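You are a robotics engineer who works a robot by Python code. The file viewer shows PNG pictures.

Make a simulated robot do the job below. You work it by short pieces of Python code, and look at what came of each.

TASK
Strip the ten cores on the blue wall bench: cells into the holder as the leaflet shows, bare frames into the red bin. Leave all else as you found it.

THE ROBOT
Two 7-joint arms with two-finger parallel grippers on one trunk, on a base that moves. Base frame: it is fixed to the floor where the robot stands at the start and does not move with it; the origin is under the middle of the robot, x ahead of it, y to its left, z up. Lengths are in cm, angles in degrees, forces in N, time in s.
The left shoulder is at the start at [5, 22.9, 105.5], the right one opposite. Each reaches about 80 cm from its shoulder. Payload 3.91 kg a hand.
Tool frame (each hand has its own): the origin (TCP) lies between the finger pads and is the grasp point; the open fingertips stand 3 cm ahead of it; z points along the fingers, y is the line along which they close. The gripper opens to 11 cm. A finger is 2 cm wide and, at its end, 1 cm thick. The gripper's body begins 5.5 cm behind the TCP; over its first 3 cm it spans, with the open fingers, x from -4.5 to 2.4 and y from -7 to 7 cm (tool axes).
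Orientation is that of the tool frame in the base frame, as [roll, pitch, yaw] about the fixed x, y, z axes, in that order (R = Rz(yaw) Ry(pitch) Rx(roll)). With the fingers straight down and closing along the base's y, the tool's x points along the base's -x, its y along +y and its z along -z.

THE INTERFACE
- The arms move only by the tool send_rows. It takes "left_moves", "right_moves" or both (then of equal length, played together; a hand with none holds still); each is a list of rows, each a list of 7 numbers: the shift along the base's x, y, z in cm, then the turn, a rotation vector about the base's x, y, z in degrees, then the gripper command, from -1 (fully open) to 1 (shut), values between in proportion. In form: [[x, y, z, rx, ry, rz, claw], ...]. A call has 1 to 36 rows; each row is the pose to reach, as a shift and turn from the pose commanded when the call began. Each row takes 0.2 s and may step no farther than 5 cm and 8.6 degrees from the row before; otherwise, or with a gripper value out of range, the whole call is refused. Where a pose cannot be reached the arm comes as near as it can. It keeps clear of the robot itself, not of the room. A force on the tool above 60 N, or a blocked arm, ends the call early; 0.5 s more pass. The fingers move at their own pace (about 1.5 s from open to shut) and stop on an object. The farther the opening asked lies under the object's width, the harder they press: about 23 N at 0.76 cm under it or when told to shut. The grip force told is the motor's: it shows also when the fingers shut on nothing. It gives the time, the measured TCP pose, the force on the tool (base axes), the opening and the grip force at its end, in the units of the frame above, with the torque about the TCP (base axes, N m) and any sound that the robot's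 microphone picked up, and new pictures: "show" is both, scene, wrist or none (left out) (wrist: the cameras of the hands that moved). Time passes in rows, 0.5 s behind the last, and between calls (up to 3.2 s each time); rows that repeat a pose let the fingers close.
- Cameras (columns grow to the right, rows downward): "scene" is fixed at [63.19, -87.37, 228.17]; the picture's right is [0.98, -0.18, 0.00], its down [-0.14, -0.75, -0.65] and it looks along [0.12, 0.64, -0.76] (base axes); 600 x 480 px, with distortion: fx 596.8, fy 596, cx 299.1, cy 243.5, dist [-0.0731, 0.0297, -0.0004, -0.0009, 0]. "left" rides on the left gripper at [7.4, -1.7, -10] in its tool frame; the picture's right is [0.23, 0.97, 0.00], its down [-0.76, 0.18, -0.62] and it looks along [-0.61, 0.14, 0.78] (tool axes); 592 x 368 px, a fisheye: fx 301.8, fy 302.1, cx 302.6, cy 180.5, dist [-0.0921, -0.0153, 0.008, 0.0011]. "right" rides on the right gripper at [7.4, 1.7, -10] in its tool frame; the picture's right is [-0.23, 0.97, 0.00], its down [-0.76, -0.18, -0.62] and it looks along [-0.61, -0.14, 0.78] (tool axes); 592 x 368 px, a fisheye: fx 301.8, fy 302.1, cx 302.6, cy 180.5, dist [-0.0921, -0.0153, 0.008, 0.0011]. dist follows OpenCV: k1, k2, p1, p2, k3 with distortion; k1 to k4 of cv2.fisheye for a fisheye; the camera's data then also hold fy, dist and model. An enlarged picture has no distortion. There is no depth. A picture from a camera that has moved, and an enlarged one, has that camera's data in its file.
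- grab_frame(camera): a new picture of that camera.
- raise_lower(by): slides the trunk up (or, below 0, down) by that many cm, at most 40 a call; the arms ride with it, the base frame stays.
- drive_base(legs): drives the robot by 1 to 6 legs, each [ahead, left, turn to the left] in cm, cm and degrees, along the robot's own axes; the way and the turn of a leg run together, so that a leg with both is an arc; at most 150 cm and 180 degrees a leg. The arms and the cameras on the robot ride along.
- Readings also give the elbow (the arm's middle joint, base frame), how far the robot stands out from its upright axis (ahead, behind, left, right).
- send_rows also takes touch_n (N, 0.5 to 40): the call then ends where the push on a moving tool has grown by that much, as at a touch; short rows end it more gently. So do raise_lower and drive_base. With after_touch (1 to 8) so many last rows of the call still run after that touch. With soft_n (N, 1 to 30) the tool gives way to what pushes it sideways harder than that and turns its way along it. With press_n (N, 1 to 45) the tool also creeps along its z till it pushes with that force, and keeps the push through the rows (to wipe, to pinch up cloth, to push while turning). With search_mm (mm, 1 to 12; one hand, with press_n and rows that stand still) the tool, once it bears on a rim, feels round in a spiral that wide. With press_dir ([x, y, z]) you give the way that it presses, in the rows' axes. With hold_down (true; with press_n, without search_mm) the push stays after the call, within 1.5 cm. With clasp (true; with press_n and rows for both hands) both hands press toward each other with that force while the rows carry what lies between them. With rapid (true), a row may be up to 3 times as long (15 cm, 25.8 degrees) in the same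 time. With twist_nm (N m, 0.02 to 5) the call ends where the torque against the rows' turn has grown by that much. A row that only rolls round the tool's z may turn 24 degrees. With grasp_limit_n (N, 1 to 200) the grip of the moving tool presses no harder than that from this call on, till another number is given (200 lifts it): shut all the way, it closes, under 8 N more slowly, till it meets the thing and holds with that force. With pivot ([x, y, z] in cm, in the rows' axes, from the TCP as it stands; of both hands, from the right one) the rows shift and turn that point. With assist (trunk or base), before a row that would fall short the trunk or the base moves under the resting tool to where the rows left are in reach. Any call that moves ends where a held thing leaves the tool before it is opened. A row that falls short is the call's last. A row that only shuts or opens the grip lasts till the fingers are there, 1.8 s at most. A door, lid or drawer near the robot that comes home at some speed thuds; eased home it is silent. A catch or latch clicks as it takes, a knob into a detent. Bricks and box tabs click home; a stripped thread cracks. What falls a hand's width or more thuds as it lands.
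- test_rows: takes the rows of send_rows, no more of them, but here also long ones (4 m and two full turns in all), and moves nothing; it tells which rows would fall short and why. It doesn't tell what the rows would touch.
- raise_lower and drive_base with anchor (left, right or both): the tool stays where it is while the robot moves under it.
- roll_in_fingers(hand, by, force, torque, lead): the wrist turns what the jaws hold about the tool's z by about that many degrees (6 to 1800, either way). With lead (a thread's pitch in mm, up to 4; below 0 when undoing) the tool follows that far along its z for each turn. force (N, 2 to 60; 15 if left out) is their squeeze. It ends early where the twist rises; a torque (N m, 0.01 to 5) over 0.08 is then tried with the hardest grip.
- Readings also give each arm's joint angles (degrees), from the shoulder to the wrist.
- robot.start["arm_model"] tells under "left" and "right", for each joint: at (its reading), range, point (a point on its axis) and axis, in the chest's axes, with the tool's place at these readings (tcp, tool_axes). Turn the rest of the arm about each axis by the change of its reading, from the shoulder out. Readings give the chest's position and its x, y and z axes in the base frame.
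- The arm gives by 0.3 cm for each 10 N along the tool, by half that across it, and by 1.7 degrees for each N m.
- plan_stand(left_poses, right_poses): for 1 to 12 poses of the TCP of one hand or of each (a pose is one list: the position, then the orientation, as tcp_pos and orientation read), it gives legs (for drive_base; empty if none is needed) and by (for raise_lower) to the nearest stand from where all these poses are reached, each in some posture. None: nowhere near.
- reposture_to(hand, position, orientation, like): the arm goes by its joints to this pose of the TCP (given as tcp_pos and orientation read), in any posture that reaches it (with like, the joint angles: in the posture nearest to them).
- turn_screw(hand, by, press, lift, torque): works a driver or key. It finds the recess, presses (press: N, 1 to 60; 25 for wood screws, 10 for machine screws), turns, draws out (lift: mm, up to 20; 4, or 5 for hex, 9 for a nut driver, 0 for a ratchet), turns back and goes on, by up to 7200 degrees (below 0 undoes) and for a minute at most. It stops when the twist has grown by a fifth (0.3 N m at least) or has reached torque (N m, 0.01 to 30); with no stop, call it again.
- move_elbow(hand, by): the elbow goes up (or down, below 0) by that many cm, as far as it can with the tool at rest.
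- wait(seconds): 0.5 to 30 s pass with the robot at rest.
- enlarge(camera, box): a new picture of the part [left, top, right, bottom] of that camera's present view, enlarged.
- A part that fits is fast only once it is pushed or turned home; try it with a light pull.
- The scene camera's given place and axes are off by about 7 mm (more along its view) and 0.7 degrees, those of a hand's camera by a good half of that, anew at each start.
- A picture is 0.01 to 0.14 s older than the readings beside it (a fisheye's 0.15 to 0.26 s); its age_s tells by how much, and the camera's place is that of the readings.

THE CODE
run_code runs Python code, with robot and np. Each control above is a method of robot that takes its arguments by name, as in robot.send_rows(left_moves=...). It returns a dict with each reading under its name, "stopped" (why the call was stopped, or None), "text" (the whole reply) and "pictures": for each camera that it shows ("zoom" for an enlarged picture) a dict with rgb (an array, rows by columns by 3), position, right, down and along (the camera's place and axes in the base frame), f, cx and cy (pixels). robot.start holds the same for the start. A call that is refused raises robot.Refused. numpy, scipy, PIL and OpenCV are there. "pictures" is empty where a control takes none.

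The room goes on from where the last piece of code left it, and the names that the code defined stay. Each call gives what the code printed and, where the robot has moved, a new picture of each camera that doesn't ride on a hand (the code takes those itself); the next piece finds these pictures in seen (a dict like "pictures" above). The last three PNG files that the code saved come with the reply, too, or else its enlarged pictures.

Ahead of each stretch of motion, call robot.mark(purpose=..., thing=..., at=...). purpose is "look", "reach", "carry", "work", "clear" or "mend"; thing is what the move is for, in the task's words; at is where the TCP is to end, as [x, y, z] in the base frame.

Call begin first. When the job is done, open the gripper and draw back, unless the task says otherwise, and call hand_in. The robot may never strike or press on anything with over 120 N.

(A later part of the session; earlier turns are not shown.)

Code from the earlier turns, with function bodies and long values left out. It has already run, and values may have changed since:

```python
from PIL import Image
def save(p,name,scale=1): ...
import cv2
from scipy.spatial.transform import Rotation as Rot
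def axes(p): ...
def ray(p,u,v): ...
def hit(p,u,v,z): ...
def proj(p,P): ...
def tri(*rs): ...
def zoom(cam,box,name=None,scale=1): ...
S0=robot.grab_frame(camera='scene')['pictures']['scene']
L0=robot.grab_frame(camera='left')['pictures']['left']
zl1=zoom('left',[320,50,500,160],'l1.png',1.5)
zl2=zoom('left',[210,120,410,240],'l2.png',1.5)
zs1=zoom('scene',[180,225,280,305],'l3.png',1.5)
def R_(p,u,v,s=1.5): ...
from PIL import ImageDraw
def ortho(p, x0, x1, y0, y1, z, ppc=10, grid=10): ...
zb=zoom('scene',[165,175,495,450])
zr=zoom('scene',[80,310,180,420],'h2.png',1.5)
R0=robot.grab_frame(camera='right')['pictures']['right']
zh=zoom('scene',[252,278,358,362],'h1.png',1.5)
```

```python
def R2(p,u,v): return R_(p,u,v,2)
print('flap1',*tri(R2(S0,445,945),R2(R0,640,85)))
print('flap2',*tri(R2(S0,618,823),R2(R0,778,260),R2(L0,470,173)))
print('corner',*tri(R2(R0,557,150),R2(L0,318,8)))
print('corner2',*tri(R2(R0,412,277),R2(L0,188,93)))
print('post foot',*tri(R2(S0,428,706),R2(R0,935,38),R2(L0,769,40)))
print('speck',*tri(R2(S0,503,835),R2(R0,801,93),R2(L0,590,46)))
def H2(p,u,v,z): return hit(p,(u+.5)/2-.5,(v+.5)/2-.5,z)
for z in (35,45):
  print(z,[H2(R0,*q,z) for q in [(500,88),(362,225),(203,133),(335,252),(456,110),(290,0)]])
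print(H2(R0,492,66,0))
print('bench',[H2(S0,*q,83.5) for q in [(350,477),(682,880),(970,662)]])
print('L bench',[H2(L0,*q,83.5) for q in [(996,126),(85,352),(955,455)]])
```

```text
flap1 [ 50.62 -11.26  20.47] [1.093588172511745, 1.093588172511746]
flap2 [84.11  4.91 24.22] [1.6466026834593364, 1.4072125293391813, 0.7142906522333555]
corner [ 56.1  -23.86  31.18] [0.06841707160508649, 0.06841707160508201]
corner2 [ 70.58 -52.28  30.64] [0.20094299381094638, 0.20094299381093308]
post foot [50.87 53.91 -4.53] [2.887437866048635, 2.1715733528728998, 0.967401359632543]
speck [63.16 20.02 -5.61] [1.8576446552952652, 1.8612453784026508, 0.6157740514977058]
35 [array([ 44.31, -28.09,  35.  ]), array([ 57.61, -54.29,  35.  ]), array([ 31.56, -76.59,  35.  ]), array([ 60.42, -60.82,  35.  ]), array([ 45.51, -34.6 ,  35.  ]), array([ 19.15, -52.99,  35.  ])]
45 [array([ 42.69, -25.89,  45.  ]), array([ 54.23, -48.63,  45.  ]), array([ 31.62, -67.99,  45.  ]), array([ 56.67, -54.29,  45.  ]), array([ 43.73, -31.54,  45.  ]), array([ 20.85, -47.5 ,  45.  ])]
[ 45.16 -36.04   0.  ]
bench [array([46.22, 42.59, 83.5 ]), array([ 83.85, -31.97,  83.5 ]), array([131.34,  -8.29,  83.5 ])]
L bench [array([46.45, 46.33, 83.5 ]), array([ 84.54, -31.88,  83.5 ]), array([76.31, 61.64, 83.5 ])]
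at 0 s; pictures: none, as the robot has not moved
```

```python
from scipy.optimize import least_squares
def corr(p,x):
    # x: dpos (cam axes, cm), drot (cam axes, deg)
    q=dict(p);A=axes(p)
    q['position']=np.array(p['position'])+A.T@x[:3]
    A2=Rot.from_rotvec(np.radians(x[3:6])).as_matrix().T@A
    q['right'],q['down'],q['along']=A2
    return q
def px(u,v,s): return np.array([(u+.5)/s-.5,(v+.5)/s-.5])
obs=[] # (name, cam, pic, uv, sigma)
def add(n,c,p,u,v,s,sig=1): obs.append((n,c,p,px(u,v,s),sig))
for n,a,b in [('sd',(267,447),(641,26)),('At',(441,457),(509,221)),('B1t',(654,563),(264,367)),('B2t',(480,211),(822,369)),('B3t',(709,208),(683,547)),('A2t',(836,191),(636,637)),('B1l',(386,259),(811,268)),('B2l',(750,486),(311,482)),('B4l',(674,659),(112,353)),('B1c',(488,369),(585,315)),('B2c',(636,371),(505,440))]:
    add(n,'S',zs1,*a,1.5);add(n,'L',zl2,*b,1.5)
add('Al','S',zs1,198,157,1.5);add('Al','L',zl1,525,521,1.5)
add('screw','S',zh,269,194,1.5);add('screw','L',zl2,41,526,1.5)
zhl=zoom('scene',[140,160,240,280]); 
add('cornerL','S',zhl,353,463,1.5);add('cornerL','L',zl1,848,247,1.5)
add('cornerR','S',S0,682,880,2);add('cornerR','L',L0,85,352,2)
add('flap1','S',S0,445,945,2);add('flap1','R',R0,640,85,2)
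add('flap2','S',S0,618,823,2);add('flap2','R',R0,778,260,2);add('flap2','L',L0,470,173,2)
add('speck','S',S0,503,835,2);add('speck','R',R0,801,93,2);add('speck','L',L0,590,46,2)
add('lf','S',zs1,140,417,1.5,2);add('rf','S',zr,568,632,1.5,2)
known={'lf':([53.93,20.61-6.4,103.75],0.2),'rf':([39.53,-13.01-6.4,97.76],0.2)}
names=sorted({o[0] for o in obs})
P0=[]
for n in names:
    P0.append(known[n][0] if n in known else tri(*[ray(o[2],*o[3]) for o in obs if o[0]==n])[0])
def res(x):
    C={'S':x[:6],'L':x[6:12],'R':x[12:18]};P=dict(zip(names,x[18:].reshape(-1,3)));r=[]
    for n,c,p,uv,sg in obs: r+=list((proj(corr(p,C[c]),P[n])[0]-uv)/sg)
    r+=list(C['S']/[.5,.5,1,.5,.5,.5])+list(C['L']/.25)+list(C['R']/.25)
    for n,(k,s) in known.items(): r+=list((P[n]-k)/s)
    r.append(P['speck'][2]/.1)
    for a in('B2t','B3t','A2t','At'): r.append((P[a][2]-P['B1t'][2])/.1)
    for a in('B2l','B4l','Al'): r.append((P[a][2]-P['B1l'][2])/.1)
    r.append((P['cornerL'][2]-P['cornerR'][2])/.1)
    return np.array(r)
sol=least_squares(res,np.r_[np.zeros(18),np.ravel(P0)],loss='soft_l1')
print(sol.x[:18].reshape(3,6),np.abs(sol.fun).max(),sol.cost)
for n,P in zip(names,sol.x[18:].reshape(-1,3)): print(n,P)
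CS=sol.x[:6].copy()
```

```text
[[-0.1  -0.05  0.72  0.69  0.09  0.33]
 [-0.    0.09  0.22  0.17  0.06 -0.25]
 [-0.08  0.09  0.04 -0.25 -0.2  -0.01]] 1.3778804647143554 7.368508216111522
A2t [77.23 34.54 85.96]
Al [55.38 39.82 86.52]
At [62.34 25.43 85.9 ]
B1c [64.3  28.21 86.71]
B1l [61.44 33.86 86.55]
B1t [68.76 19.66 85.93]
B2c [69.24 27.29 86.61]
B2l [72.34 21.8  86.53]
B2t [64.87 35.95 85.97]
B3t [72.74 34.59 85.95]
B4l [68.87 15.24 86.52]
cornerL [46.47 45.48 84.44]
cornerR [ 83.84 -30.18  84.44]
flap1 [ 50.52 -11.1   26.87]
flap2 [83.49  5.25 27.01]
lf [ 53.87  14.31 103.84]
rf [ 39.44 -19.49  97.73]
screw [77.02 13.47 85.74]
sd [56.55 27.27 85.4 ]
speck [62.76 19.54 -0.  ]
at 0 s; pictures: 023_zoom.png
```

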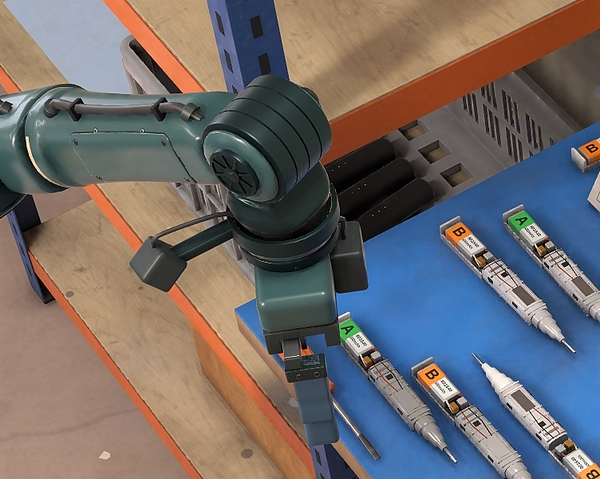

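```python
TH=np.radians(26.3)
def Rz(a): return Rot.from_euler('z',a,degrees=True).as_matrix()
RB=Rz(26.3)
def toB(P): return np.asarray(P,float)@RB
def toW(P): return np.asarray(P,float)@RB.T
def orthoB(p,x0,x1,y0,y1,z,ppc=10,grid=10):
    H=int((x1-x0)*ppc);W=int((y1-y0)*ppc)
    X=x1-(np.arange(H)+.5)/ppc;Y=y1-(np.arange(W)+.5)/ppc
    YY,XX=np.meshgrid(Y,X)
    uv=proj(p,toW(np.c_[XX.ravel(),YY.ravel(),np.full(XX.size,z)])).astype(np.float32)
    im=cv2.remap(p['rgb'],uv[:,0].reshape(H,W),uv[:,1].reshape(H,W),cv2.INTER_CUBIC)
    im=Image.fromarray(im);d=ImageDraw.Draw(im,'RGBA')
    if grid:
        for x in np.arange(np.ceil(x0/grid)*grid,x1,grid):
            d.line([(0,(x1-x)*ppc),(W,(x1-x)*ppc)],fill=(255,255,0,110));d.text((2,(x1-x)*ppc),'%g'%x,fill=(255,255,255))
        for y in np.arange(np.ceil(y0/grid)*grid,y1,grid):
            d.line([((y1-y)*ppc,0),((y1-y)*ppc,H)],fill=(255,255,0,110));d.text(((y1-y)*ppc+2,2),'%g'%y,fill=(255,255,255))
    return im
orthoB(corr(zb,CS),55,120,-70,30,86,11,5).save('o.png')
Sc=corr(S0,CS)
for n in ['flap1','flap2','cornerL','cornerR']: print(n,toB(sol.x[18:].reshape(-1,3)[names.index(n)]))
print('post foot',toB(H2(Sc,428,706,0)),toB(H2(Sc,441,700,0)))
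print('box',toB([56.1,-23.9,31]),toB([44.3,-28,30]),'stool',toB([45.5,-34.6,35]),toB([20,-50,40]))
print('leaflet foot',toB(H2(Sc,526,418,85)),toB(H2(Sc,693,579,85)),toB(H2(Sc,783,520,85)))
for z in (105,108,111,114): print('leaflet top',z,toB(H2(Sc,597,260,z)),toB(H2(Sc,784,411,z)))
for z in (90,91,92,93): print('bin',z,[toB(H2(Sc,*q,z)) for q in[(613,708),(708,820),(879,690),(779,598)]])
print('bin foot',toB(H2(Sc,708,842,85)))
print('knee',[toB(H2(Sc,215,790,z)) for z in(40,50,60)], [H2(Sc,215,790,z) for z in(40,50,60)])
print('chest',[H2(Sc,110,705,z) for z in(90,100,110)])
```

```text
flap1 [ 40.37 -32.34  26.87]
flap2 [ 77.17 -32.29  27.01]
cornerL [61.81 20.18 84.44]
cornerR [ 61.79 -64.21  84.44]
post foot [68.55 24.38  0.  ] [71.64 23.96  0.  ]
box [ 39.7  -46.28  31.  ] [ 27.31 -44.73  30.  ] stool [ 25.46 -51.18  35.  ] [ -4.22 -53.69  40.  ]
leaflet foot [91.81 13.03 85.  ] [ 92.62 -29.42  85.  ] [111.04 -29.1   85.  ]
leaflet top 105 [111.3   19.16 105.  ] [112.03 -24.89 105.  ]
leaflet top 108 [109.02  16.1  108.  ] [109.74 -26.87 108.  ]
leaflet top 111 [106.74  13.04 111.  ] [107.44 -28.85 111.  ]
leaflet top 114 [104.46   9.98 114.  ] [105.14 -30.83 114.  ]
bin 90 [array([ 68.01, -42.04,  90.  ]), array([ 67.73, -61.78,  90.  ]), array([ 98.03, -61.38,  90.  ]), array([ 97.59, -42.04,  90.  ])]
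bin 91 [array([ 67.65, -42.5 ,  91.  ]), array([ 67.37, -62.1 ,  91.  ]), array([ 97.45, -61.7 ,  91.  ]), array([ 97.01, -42.5 ,  91.  ])]
bin 92 [array([ 67.28, -42.97,  92.  ]), array([ 67.01, -62.42,  92.  ]), array([ 96.87, -62.02,  92.  ]), array([ 96.43, -42.96,  92.  ])]
bin 93 [array([ 66.92, -43.43,  93.  ]), array([ 66.65, -62.74,  93.  ]), array([ 96.29, -62.35,  93.  ]), array([ 95.86, -43.43,  93.  ])]
bin foot [ 67.59 -62.48  85.  ]
knee [array([21.33,  9.25, 40.  ]), array([21.16,  3.11, 50.  ]), array([20.99, -3.02, 60.  ])] [array([15.02, 17.74, 40.  ]), array([17.59, 12.16, 50.  ]), array([20.16,  6.59, 60.  ])]
chest [array([13.66,  4.98, 90.  ]), array([ 17.26,  -1.69, 100.  ]), array([ 20.85,  -8.36, 110.  ])]
at 0 s; pictures: o.png
```

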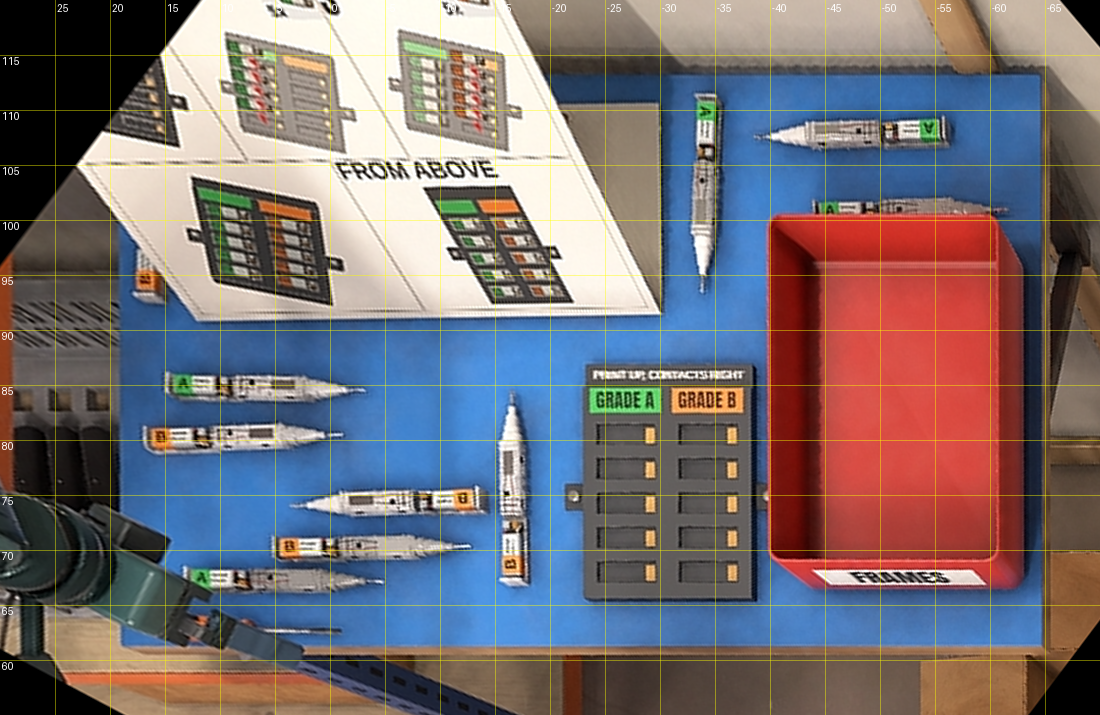

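```python
zbase=zoom('scene',[0,360,150,480],'h1.png',1.5)
im=Image.fromarray(S0['rgb']).resize((1200,960),Image.LANCZOS);d=ImageDraw.Draw(im)
for z,c in((0,'red'),(20,'yellow')):
    pts=[(30*np.cos(a),30*np.sin(a),z) for a in np.linspace(0,2*np.pi,60)]
    d.line([tuple(q*2) for q in proj(Sc,pts)],fill=c)
im.crop((0,500,600,960)).resize((1200,920)).save('s.png')
zoom('right',[100,0,400,120],'h2.png',1.5)
```

```text
at 0 s; pictures: h1.png, s.png, h2.png
```

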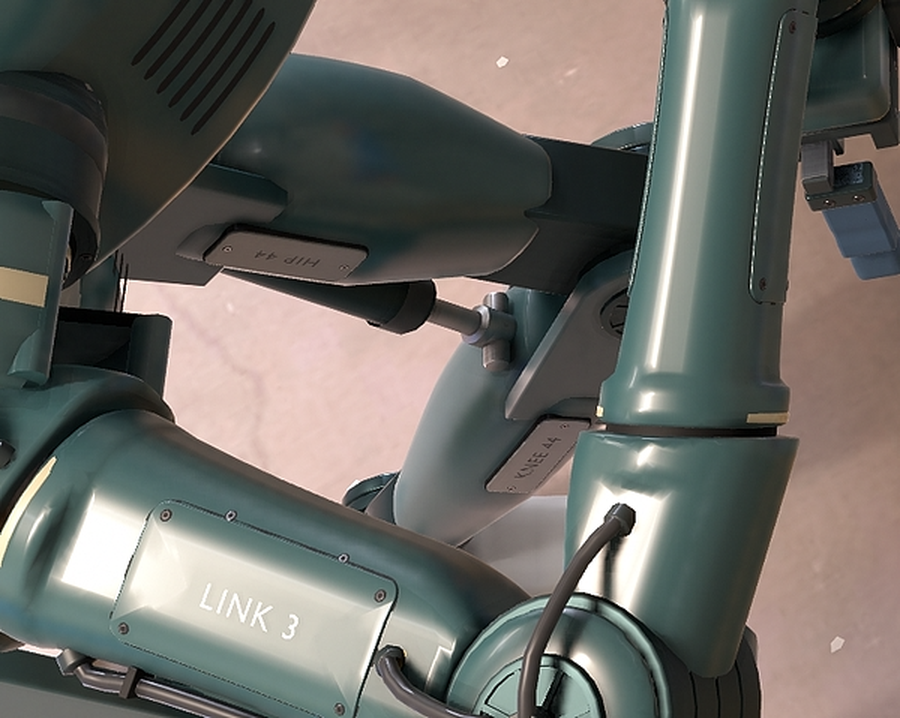

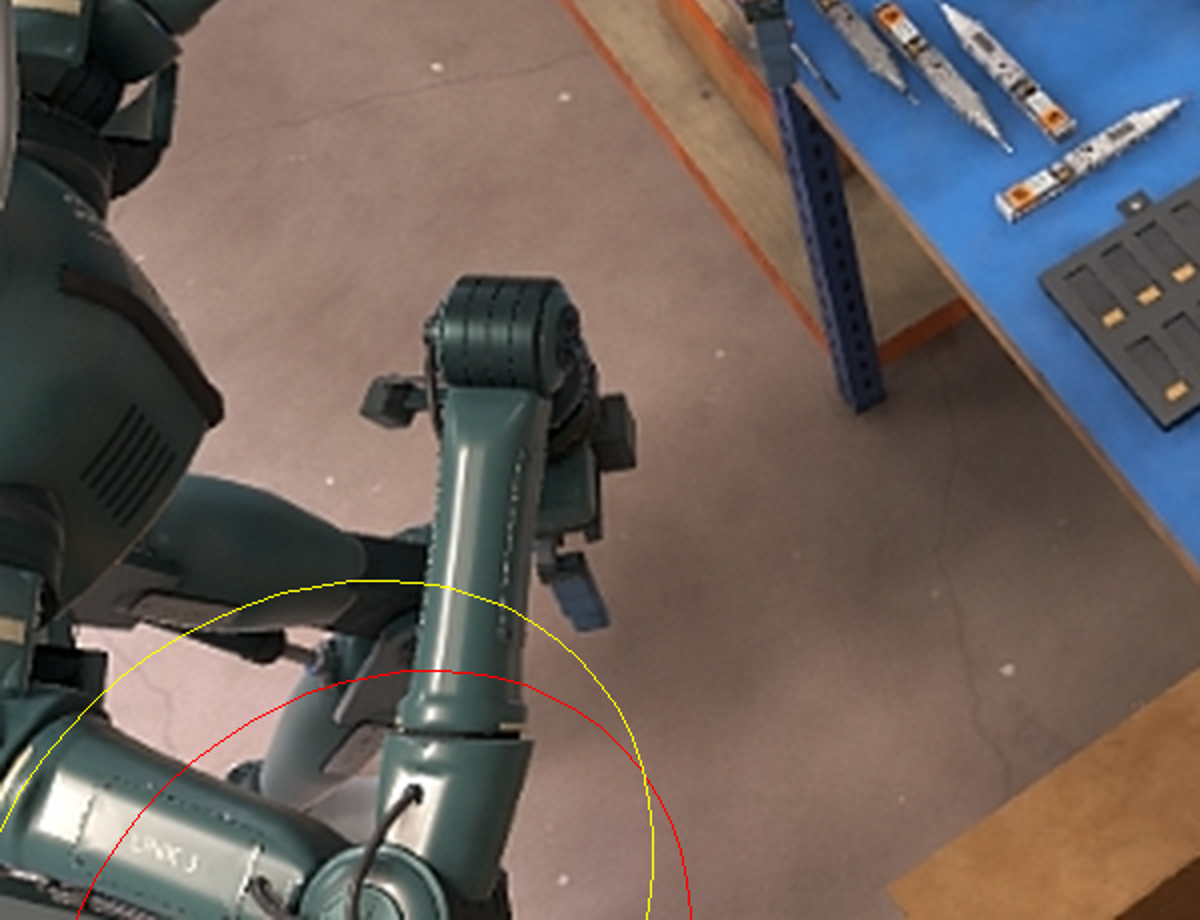

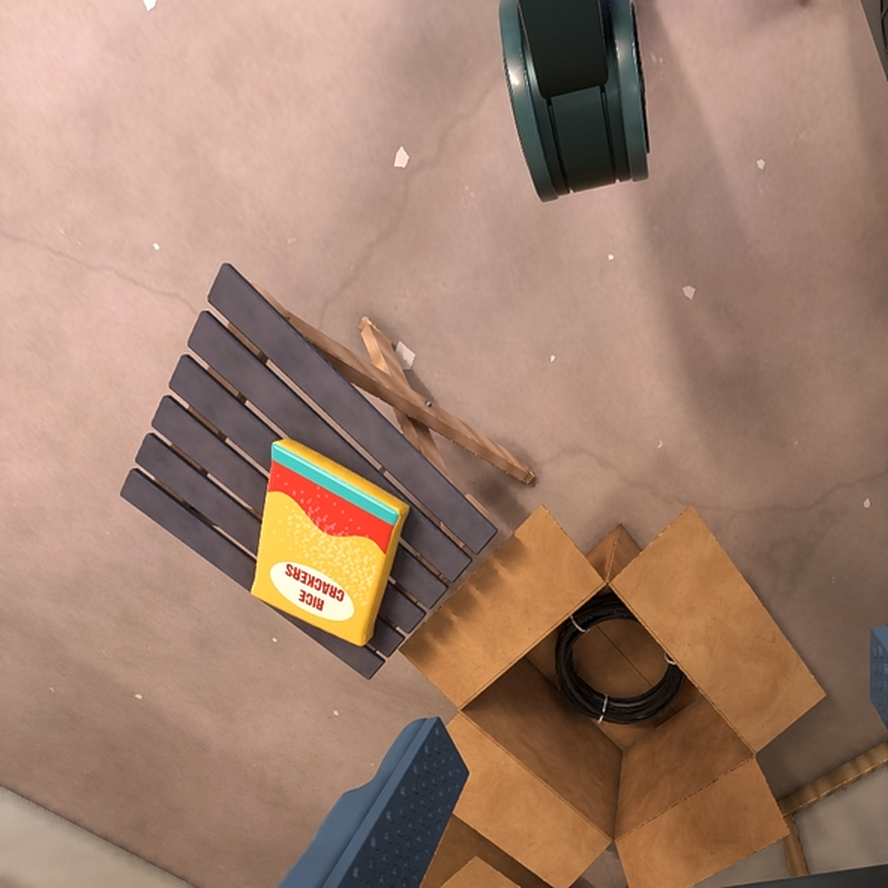

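```python
for nm,cam,box in (('h1.png','right',[60,0,540,40]),('h2.png','left',[60,0,540,40])):
    try:
        p=zoom(cam,box,nm,1.5); print({k:v for k,v in p.items() if k!='rgb'})
        globals()['w'+cam]=p
    except Exception as e: print(e)
p=zoom('scene',[0,0,320,260],'h3.png',1.5)
```

```text
{'position': array([ 32.  , -11.41, 110.72]), 'right': array([0.23, 0.97, 0.  ]), 'down': array([ 0.76, -0.18,  0.62]), 'along': array([ 0.61, -0.14, -0.78]), 'f': 138.0, 'cx': 295.8, 'cy': 295.8, 'age_s': 0.26}
{'position': array([ 46.66,  18.85, 116.94]), 'right': array([-0.23,  0.97,  0.  ]), 'down': array([0.76, 0.18, 0.62]), 'along': array([ 0.61,  0.14, -0.78]), 'f': 138.0, 'cx': 295.8, 'cy': 295.8, 'age_s': 0.232}
at 0 s; pictures: h1.png, h2.png, h3.png
```

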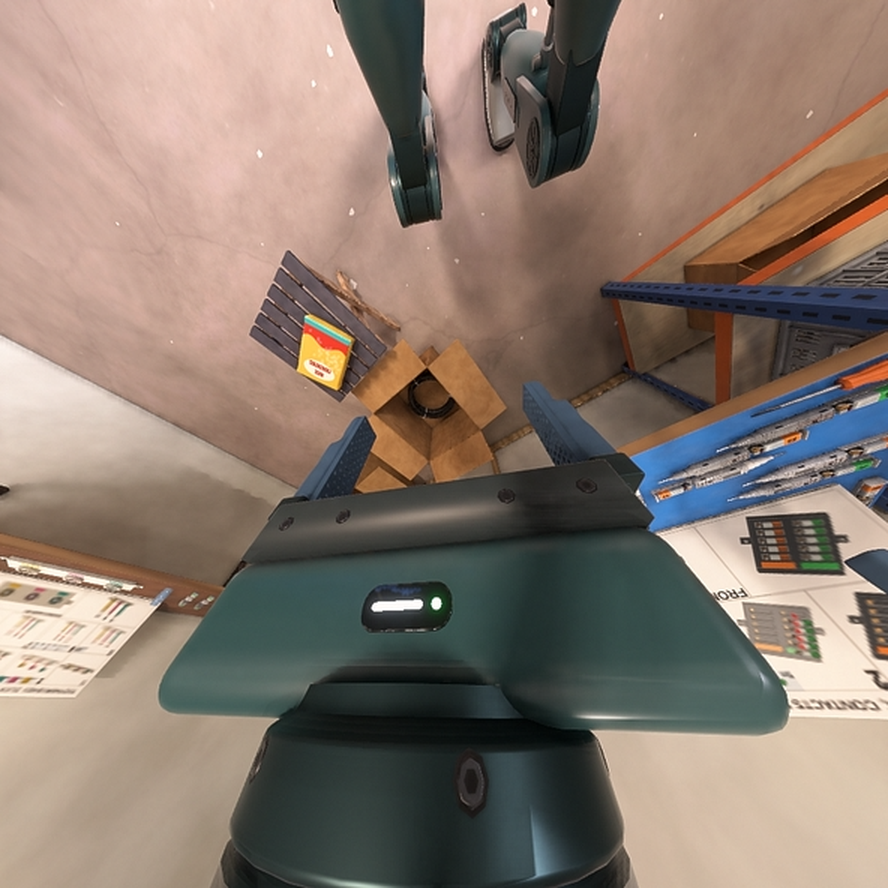

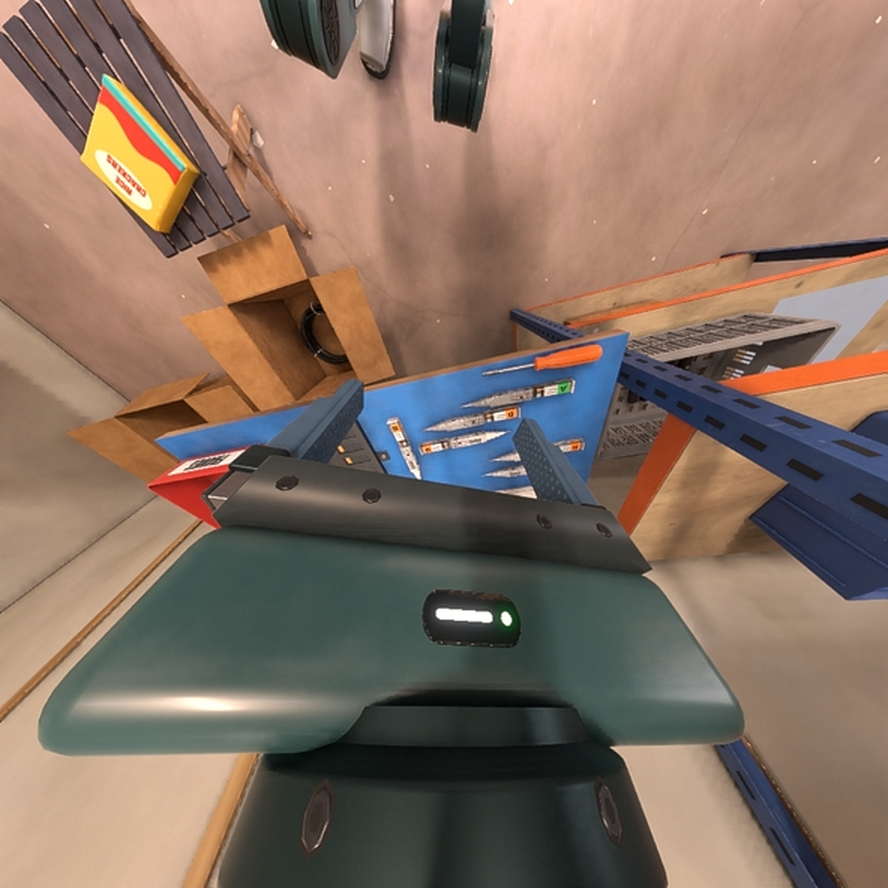

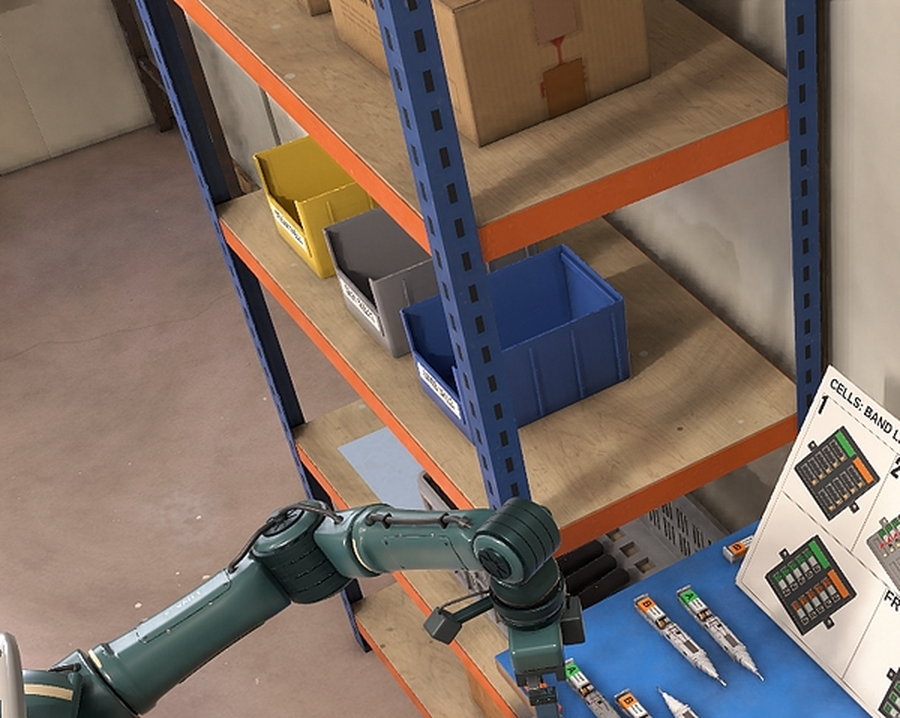

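```python
p3=corr(p,CS)
print('r knee',*tri(R_(wright,422,222),R_(wleft,325,70)))
print('l knee',*tri(R_(wright,553,180),R_(wleft,456,127)))
print('r toe',hit(wleft,*px(376,78,1.5),2),'l toe',hit(wright,*px(500,152,1.5),2))
def hitv(p,uv,v):
    o,d=ray(p,*uv);o=toB(o);d=toB(d);return o+d*(v-o[1])/d[1]
for q in [(560,528),(795,415),(562,552),(795,440),(480,230),(786,105),(485,260)]:
    print(q,hitv(p3,px(*q,1.5),24.2))
AM=robot.start['arm_model']
class Arm:
    def __init__(s,side):
        m=AM[side];s.q0=np.array(m['at']);s.rng=np.array(m['range']);s.pt=np.array(m['point']);s.ax=np.array(m['axis']);s.ax/=np.linalg.norm(s.ax,axis=1)[:,None]
        s.tcp=np.array(m['tcp']);s.R=np.array(m['tool_axes']).T
    def fk(s,q):
        R=np.eye(3);t=np.zeros(3);pts=[]
        for i in range(7):
            pts.append(R@s.pt[i]+t)
            Ri=Rot.from_rotvec(s.ax[i]*np.radians(q[i]-s.q0[i])).as_matrix()
            t=t+R@(s.pt[i]-Ri@s.pt[i]);R=R@Ri
        return R@s.tcp+t,R@s.R,np.array(pts)
ARM={k:Arm(k) for k in('left','right')}
for k,a in ARM.items():
    print(k,np.linalg.norm(a.pt[3]-a.pt[1]),np.linalg.norm(a.pt[5]-a.pt[3]),np.linalg.norm(a.tcp-a.pt[5]))
    q=a.q0.copy();q[3]=2;P=a.fk(q)[2];print(np.linalg.norm(P[5]-P[1]))
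```

```text
r knee [ 18.9  -14.12  32.12] [0.5567161476238316, 0.5567161476238344]
l knee [21.   15.65 39.22] [0.08508735123925379, 0.08508735123925476]
r toe [  6.2  -11.06   2.  ] l toe [ 5.49 12.94  2.  ]
(560, 528) [74.72 24.2  95.11]
(795, 415) [109.2   24.2   94.99]
(562, 552) [74.42 24.2  91.29]
(795, 440) [109.09  24.2   90.89]
(480, 230) [ 72.02  24.2  137.14]
(786, 105) [109.11  24.2  137.76]
(485, 260) [ 71.93  24.2  133.71]
left 31.070059542910435 30.069035568172115 19.000002631578763
61.068713812388914
right 31.066815092635423 30.071363454289866 19.0
61.06776615236473
at 0 s; pictures: none, as the robot has not moved
```

```python
CL=sol.x[6:12].copy();CR=np.zeros(6)
za=zoom('left',[400,90,470,135]); save(za,'h1.png',1.5)
orthoB(corr(zl1,CL),61,76,-6,18,86.4,45,1).save('o.png')
zhc=corr(zhl,CS);zrc=corr(zr,CS)
def hity(p,u,v,y):
    o,d=ray(p,*px(u,v,1.5));return o+d*(y-o[1])/d[1]
T=np.array([53.93,20.61,106.75])
for n,q,y in [('cam left',(194,392),-3.2),('cam bot',(252,437),-3.2),('cam right',(280,395),-3.2),('box bot r',(552,433),-2),('box top r',(541,358),-2),('body l',(402,527),-6),('body r',(508,518),-6),('shell l',(387,470),-8),('shell r',(505,465),-8)]:
    print(n,hity(zhc,*q,T[1]+y)-T)
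```

```text
cam left [-9.49 -3.2  13.72]
cam bot [-7.7  -3.2  10.58]
cam right [-6.14 -3.2  12.86]
box bot r [ 4.52 -2.    7.  ]
box top r [ 4.62 -2.   11.71]
body l [-2.18 -6.    6.79]
body r [ 2.25 -6.    6.42]
shell l [-2.03 -8.   12.63]
shell r [ 2.68 -8.   11.95]
at 0 s; pictures: h1.png, o.png
```

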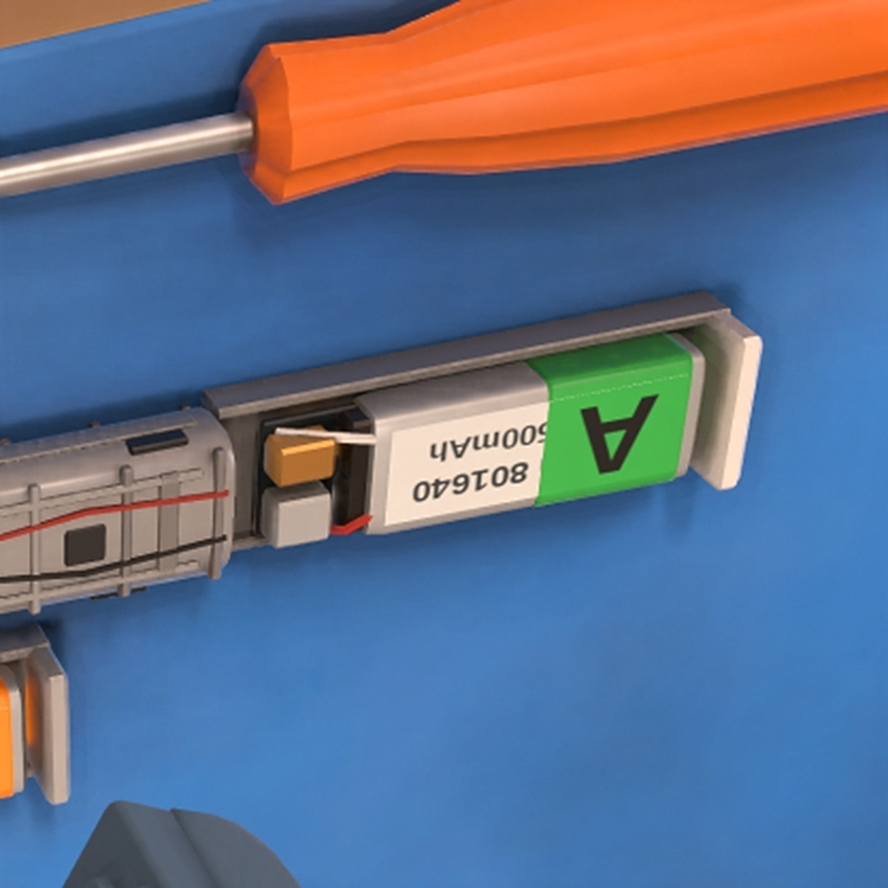

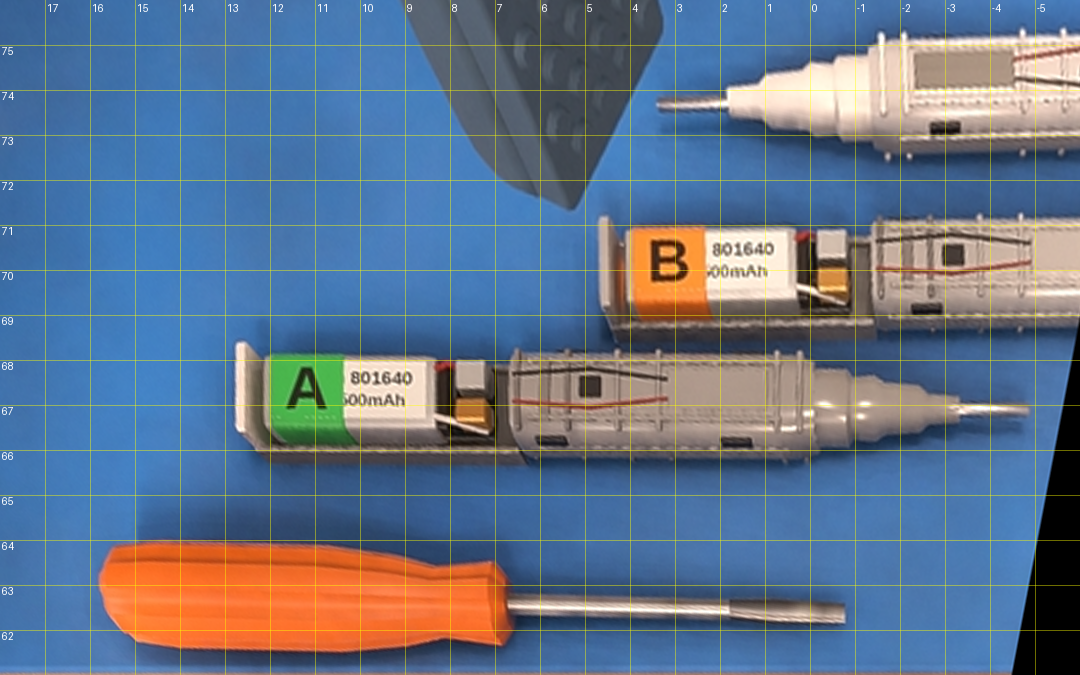

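```python
from scipy.spatial.transform import Slerp
ST=dict(robot.start)
def eul(R): return Rot.from_matrix(R).as_euler('xyz',degrees=True)
def meas(h,r=None):
    r=r or ST
    return np.array(r[h+'_tcp_pos'],float),Rot.from_euler('xyz',r[h+'_orientation'],degrees=True).as_matrix()
CMD={h:list(meas(h))+[11.0] for h in('left','right')}
def sync(h): CMD[h][0],CMD[h][1]=meas(h)
def ori(yaw,tilt=0):
    # tool x points along bench yaw; tilt>0: hand leans toward its camera side (+x)
    R=RB@Rz(yaw)@np.diag([1.,-1,-1])
    return R@Rot.from_euler('y',tilt,degrees=True).as_matrix().T
def claw(g): return float(np.clip(1-2*g/11,-1,1))
def path(h,wps,n=None,vmax=4.0,wmax=7.5,blend=True):
    # wps: list of (pos world, R, gap); smooth path through/near the waypoints
    K=[tuple(CMD[h])]
    for w in wps:
        K.append((K[-1][0] if w[0] is None else np.array(w[0],float),K[-1][1] if w[1] is None else w[1],K[-1][2] if w[2] is None else w[2]))
    seg=[max(np.linalg.norm(b[0]-a[0])/vmax,np.degrees(Rot.from_matrix(b[1]@a[1].T).magnitude())/wmax,abs(b[2]-a[2])/1.5,1e-3) for a,b in zip(K,K[1:])]
    s=np.r_[0,np.cumsum(seg)];L=s[-1]
    nn=int(np.ceil(L+1.5)) if L>1 else 2
    if n is None: n=nn
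    # trapezoid speed profile
    w=np.minimum(1,np.minimum(np.arange(1,n+1)/2.3,np.arange(n,0,-1)/2.3));t=np.cumsum(w)/w.sum()*L
    t=np.minimum(t,L)
    sl=Slerp(s,Rot.from_matrix([k[1] for k in K]));P=np.array([k[0] for k in K]);G=[k[2] for k in K]
    out=[(np.array([np.interp(x,s,P[:,i]) for i in range(3)]),sl(x).as_matrix(),np.interp(x,s,G)) for x in t]
    return out,nn
def torows(h,ps):
    p0,R0,_=CMD[h]
    return [[*map(float,p-p0),*map(float,Rot.from_matrix(R@R0.T).as_rotvec(degrees=True)),claw(g)] for p,R,g in ps]
def status(r,hs=('left','right')):
    print('t',r.get('time_s'),'stopped:',r.get('stopped'))
    for h in hs:
        p,R=meas(h,r)
        print(h,'tcpB',toB(p),'xB',toB(R[:,0]),'zB',toB(R[:,2]),'gap',r[h+'_finger_gap'],'gf',r[h+'_gripper_force'],'FB',toB(r[h+'_wrist_force']),'TB',toB(r[h+'_wrist_torque']),'\n   elbowB',toB(r[h+'_elbow']),'q',r[h+'_joint angles'])
    for l in r['text'].split('\n'):
        if any(k in l.lower() for k in('sound','short','click','thud','heard','note')): print('  >>',l)
def build(left=None,right=None,hold=0,**k):
    W={h:w for h,w in(('left',left),('right',right)) if w}
    n=max(path(h,w,**k)[1] for h,w in W.items())
    PS={h:path(h,w,n=n,**k)[0] for h,w in W.items()}
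    for h in PS: PS[h]+= [PS[h][-1]]*hold
    return PS
def test(left=None,right=None,**k):
    PS=build(left,right,**k)
    r=robot.test_rows(**{h+'_moves':torows(h,ps) for h,ps in PS.items()});print(len(list(PS.values())[0]),'rows:',r['text']);return r
def play(PS,quiet=False,**kw):
    global ST
    r=robot.send_rows(**{h+'_moves':torows(h,ps) for h,ps in PS.items()},**kw)
    ST=r
    for h,ps in PS.items():
        CMD[h]=list(ps[-1])
        if r['stopped'] or np.linalg.norm(meas(h)[0]-CMD[h][0])>1.0: sync(h);print('synced',h)
    if not quiet: status(r,PS.keys())
    return r
def move(left=None,right=None,hold=0,vmax=4.0,wmax=7.5,**kw):
    return play(build(left,right,hold,vmax=vmax,wmax=wmax),**kw)
print(toB(ori(90)[:,0]),toB(ori(-90,35)[:,2]),toB(ori(-90,35)[:,0]))
tgt=toW([67.35,10.2,94.0])
test(left=[(tgt,ori(90),2.9)])
```

```text
[0. 1. 0.] [-0.    0.57 -0.82] [ 0.   -0.82 -0.57]
10 rows: every row is in reach
at 0 s; pictures: scene
```

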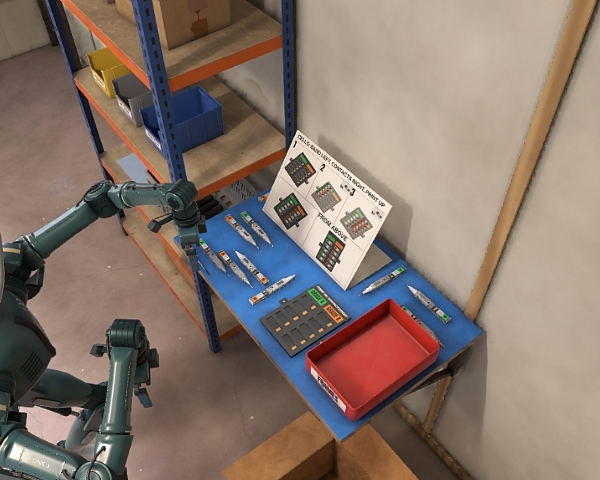

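```python
robot.mark(purpose='reach',thing='cell A of the nearest core',at=list(map(float,tgt)))
move(left=[(tgt,ori(90),2.9)])
L1=robot.grab_frame(camera='left')['pictures']['left'];save(L1,'l.png',2)
print(proj(L1,toW([67.35,10.2,86.3])))
z1a=zoom('left',[230,60,380,200],'h1.png',1.5)
z1w=zoom('left',[120,30,480,220],'h2.png',1.5)
```

```text
t 2.5 stopped: None
left tcpB [67.34 10.23 94.1 ] xB [-0.  1.  0.] zB [-0.01  0.   -1.  ] gap 2.95 gf 0.0 FB [-0.76 -0.18  0.7 ] TB [-0.01  0.02  0.03] 
   elbowB [ 43.8   28.39 108.85] q [98.0, 48.7, -89.3, 63.8, 91.8, -98.6, -48.2]
[[303.48  99.41]]
at 3 s; pictures: scene, l.png, h1.png, h2.png
```

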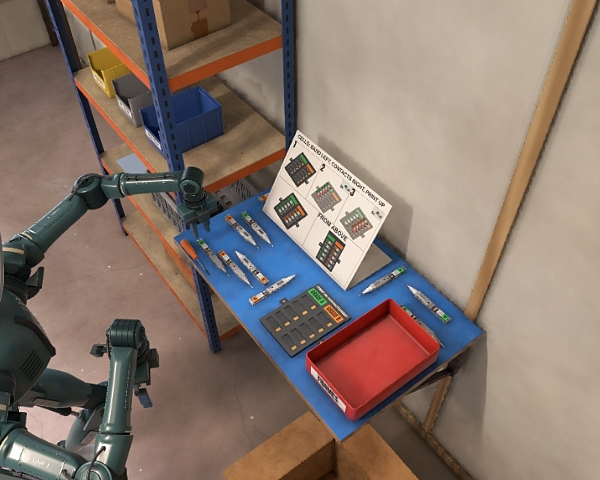

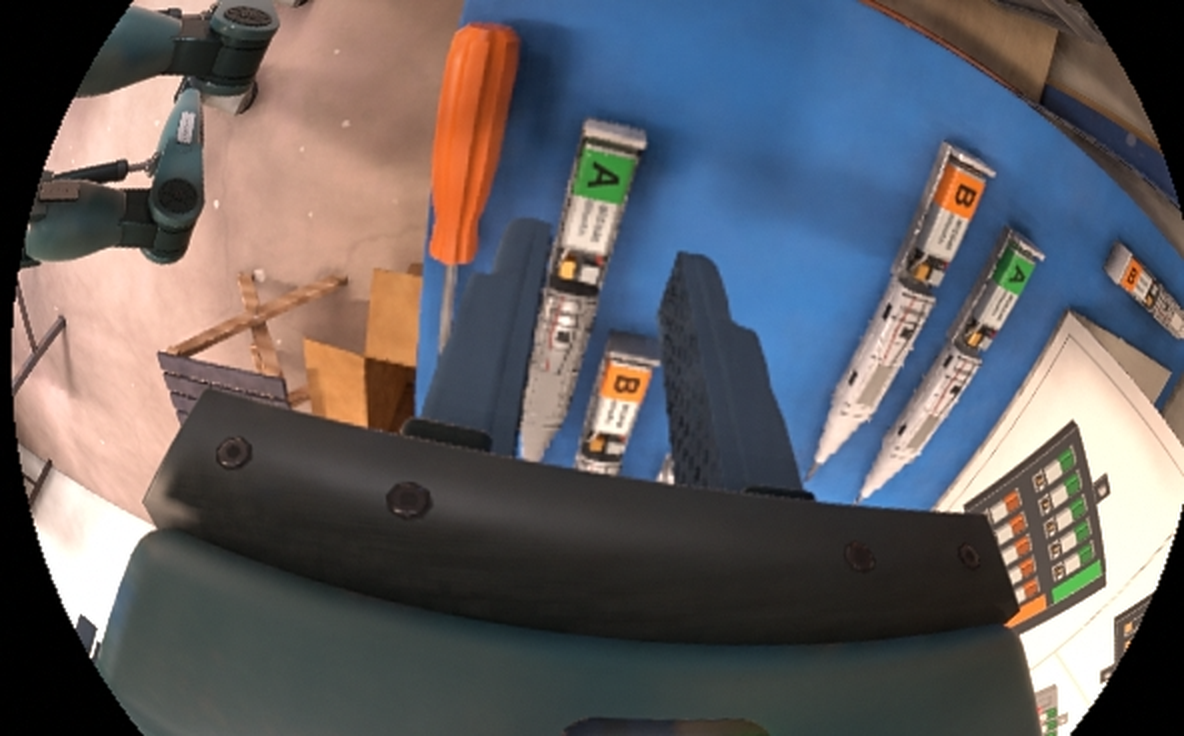

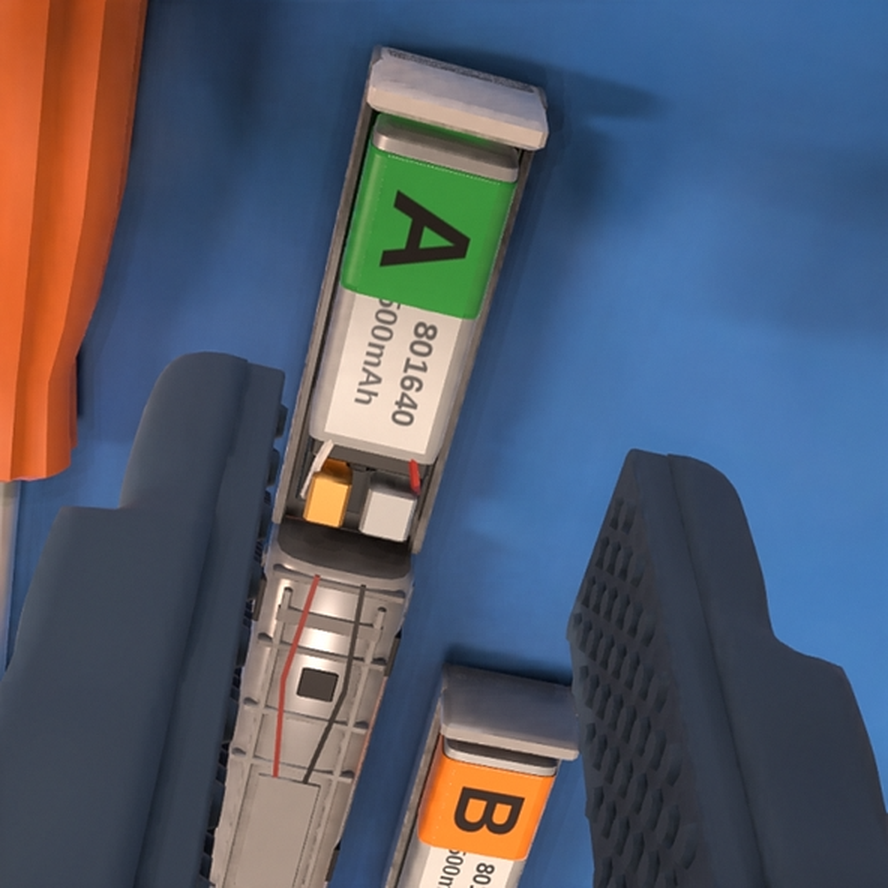

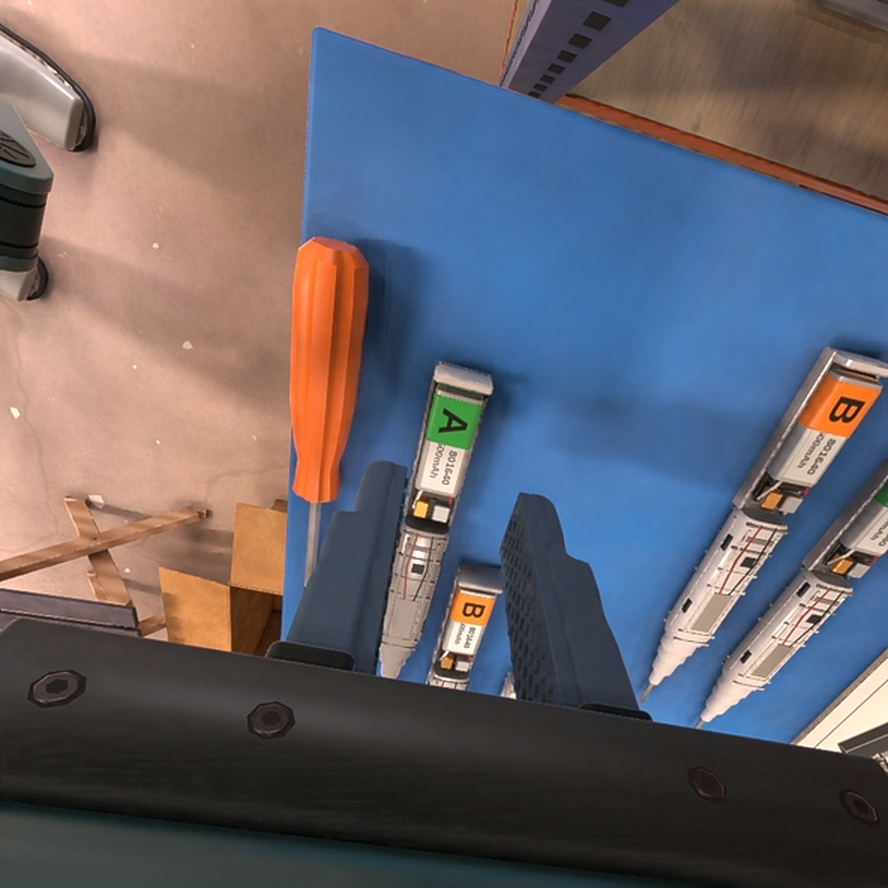

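```python
TL0=meas('left',robot.start);TL1=meas('left')
def tool(T,p): return T[0]+T[1]@np.array(p,float)
hobs=[]
def addh(n,p,u,v,s=1.5,sig=1): hobs.append((n,p,px(u,v,s),sig))
for n,a,b in [('apex',(608,468),(467,248)),('footL',(657,395),(398,190)),('footR',(583,408),(379,264)),('lab1',(392,431),(324,432)),('lab2',(384,526),(424,456)),('chip',(85,544),(317,683))]:
    addh(n,za,*a,sig=2);addh(n,z1a,*b,sig=1.2)
addh('B1',zl2,811,268);addh('B1',z1a,487,811,sig=2)
addh('B3',zl1,582,806);addh('B3',z1w,848,411)
addh('cor',zl1,848,247);addh('cor',z1w,314,28)
addh('B3tip',zl2,683,547);addh('B3tip',z1w,642,700)
fobs=[(z1a,TL1,px(633,449,1.5),1,1,2.95),(z1a,TL1,px(567,634,1.5),-1,1,2.95),(z1a,TL1,px(284,371,1.5),1,-1,2.95),
      (zl1,TL0,px(331,663,1.5),1,1,11.),(zl1,TL0,px(274,766,1.5),-1,1,11.),(L0,TL0,px(390,197,2),1,-1,11.)]
def fitL():
    nm=sorted({o[0] for o in hobs})
    P0=[tri(*[ray(o[1],*o[2]) for o in hobs if o[0]==n])[0] for n in nm]
    def res(x):
        P=dict(zip(nm,x[9:].reshape(-1,3)));r=[]
        for n,p,uv,sg in hobs: r+=list((proj(corr(p,x[:6]),P[n])[0]-uv)/sg)
        for p,T,uv,sx,sy,g in fobs: r+=list((proj(corr(p,x[:6]),tool(T,[sx*(1+x[6]),sy*(g/2+x[7]),3+x[8]]))[0]-uv)/1.5)
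        r+=list(x[:6]/.25)+list(x[6:9]/[.1,.1,.07])
        return np.array(r)
    s=least_squares(res,np.r_[np.zeros(9),np.ravel(P0)],loss='soft_l1')
    print(s.x[:9],s.cost);print(s.fun)
    for n,P,Q in zip(nm,s.x[9:].reshape(-1,3),P0): print(n,toB(P),'raw',toB(Q))
    return s
sl=fitL()
```

```text
[ 0.02 -0.07  0.27  0.12 -0.04 -0.71  0.02  0.11 -0.02] 9.01904185225846
[-0.16  0.61 -0.23 -0.22  0.05 -0.13  0.06  0.06 -0.03  0.08 -0.04 -0.04  0.   -0.    0.    0.    0.06 -0.24  0.11  0.1   0.11 -0.56  0.25  0.24  0.07 -0.59
  0.43  0.41 -0.01  0.82 -0.41 -0.4  -0.21  0.23 -0.22 -0.2  -0.02 -0.57  0.6   0.58 -0.04  0.76  0.1   0.07 -0.18  0.4   0.47 -2.19 -1.05 -0.33  1.05 -1.95
  0.1  -0.3   1.09  0.48 -0.18 -2.83  0.18  1.07 -0.23]
B1 [69.88  3.06 86.45] raw [69.89  3.13 86.82]
B3 [79.61 14.63 86.53] raw [79.69 14.59 87.02]
B3tip [80.27 -1.23 85.87] raw [80.22 -1.27 86.27]
apex [67.48 10.98 86.43] raw [67.56 11.08 86.85]
chip [67.04  4.75 86.54] raw [67.08  4.85 86.9 ]
cor [61.29 19.45 84.96] raw [61.49 19.56 85.49]
footL [66.59 11.42 86.45] raw [66.68 11.53 86.88]
footR [66.57 10.57 86.47] raw [66.65 10.68 86.89]
lab1 [66.39  8.37 86.45] raw [66.45  8.49 86.84]
lab2 [67.63  8.36 86.48] raw [67.7   8.47 86.88]
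at 3 s; pictures: none, as the robot has not moved
```

```python
CL=sl.x[:6].copy()
def RL(p,u,v,s=1.5): return R_(corr(p,CL),u,v,s)
for n,a,b in [('wall top at body',(217,408),(276,521)),('endwall top',(759,338),(369,103)),('endwall top2',(738,484),(544,147)),('gold',(283,456),(316,492)),('band edge',(549,395),(349,288))]:
    P,e=tri(RL(za,*a),RL(z1a,*b));print(n,toB(P),e)
orthoB(corr(z1a,CL),64,72,2,14,86.45,90,1).save('o.png')
orthoB(corr(za,CL),64,72,2,14,86.45,90,1).save('o2.png')
```

```text
wall top at body [66.05  6.56 85.66] [0.016773722595332673, 0.016773722595333627]
endwall top [66.03 12.35 86.69] [0.051549300332553984, 0.05154930033257439]
endwall top2 [67.91 12.38 86.73] [0.06838911932365974, 0.06838911932367202]
gold [66.55  7.27 86.07] [0.09043898485400721, 0.09043898485399487]
band edge [66.32 10.19 86.42] [0.015616236087447615, 0.015616236087461424]
at 3 s; pictures: o.png, o2.png
```

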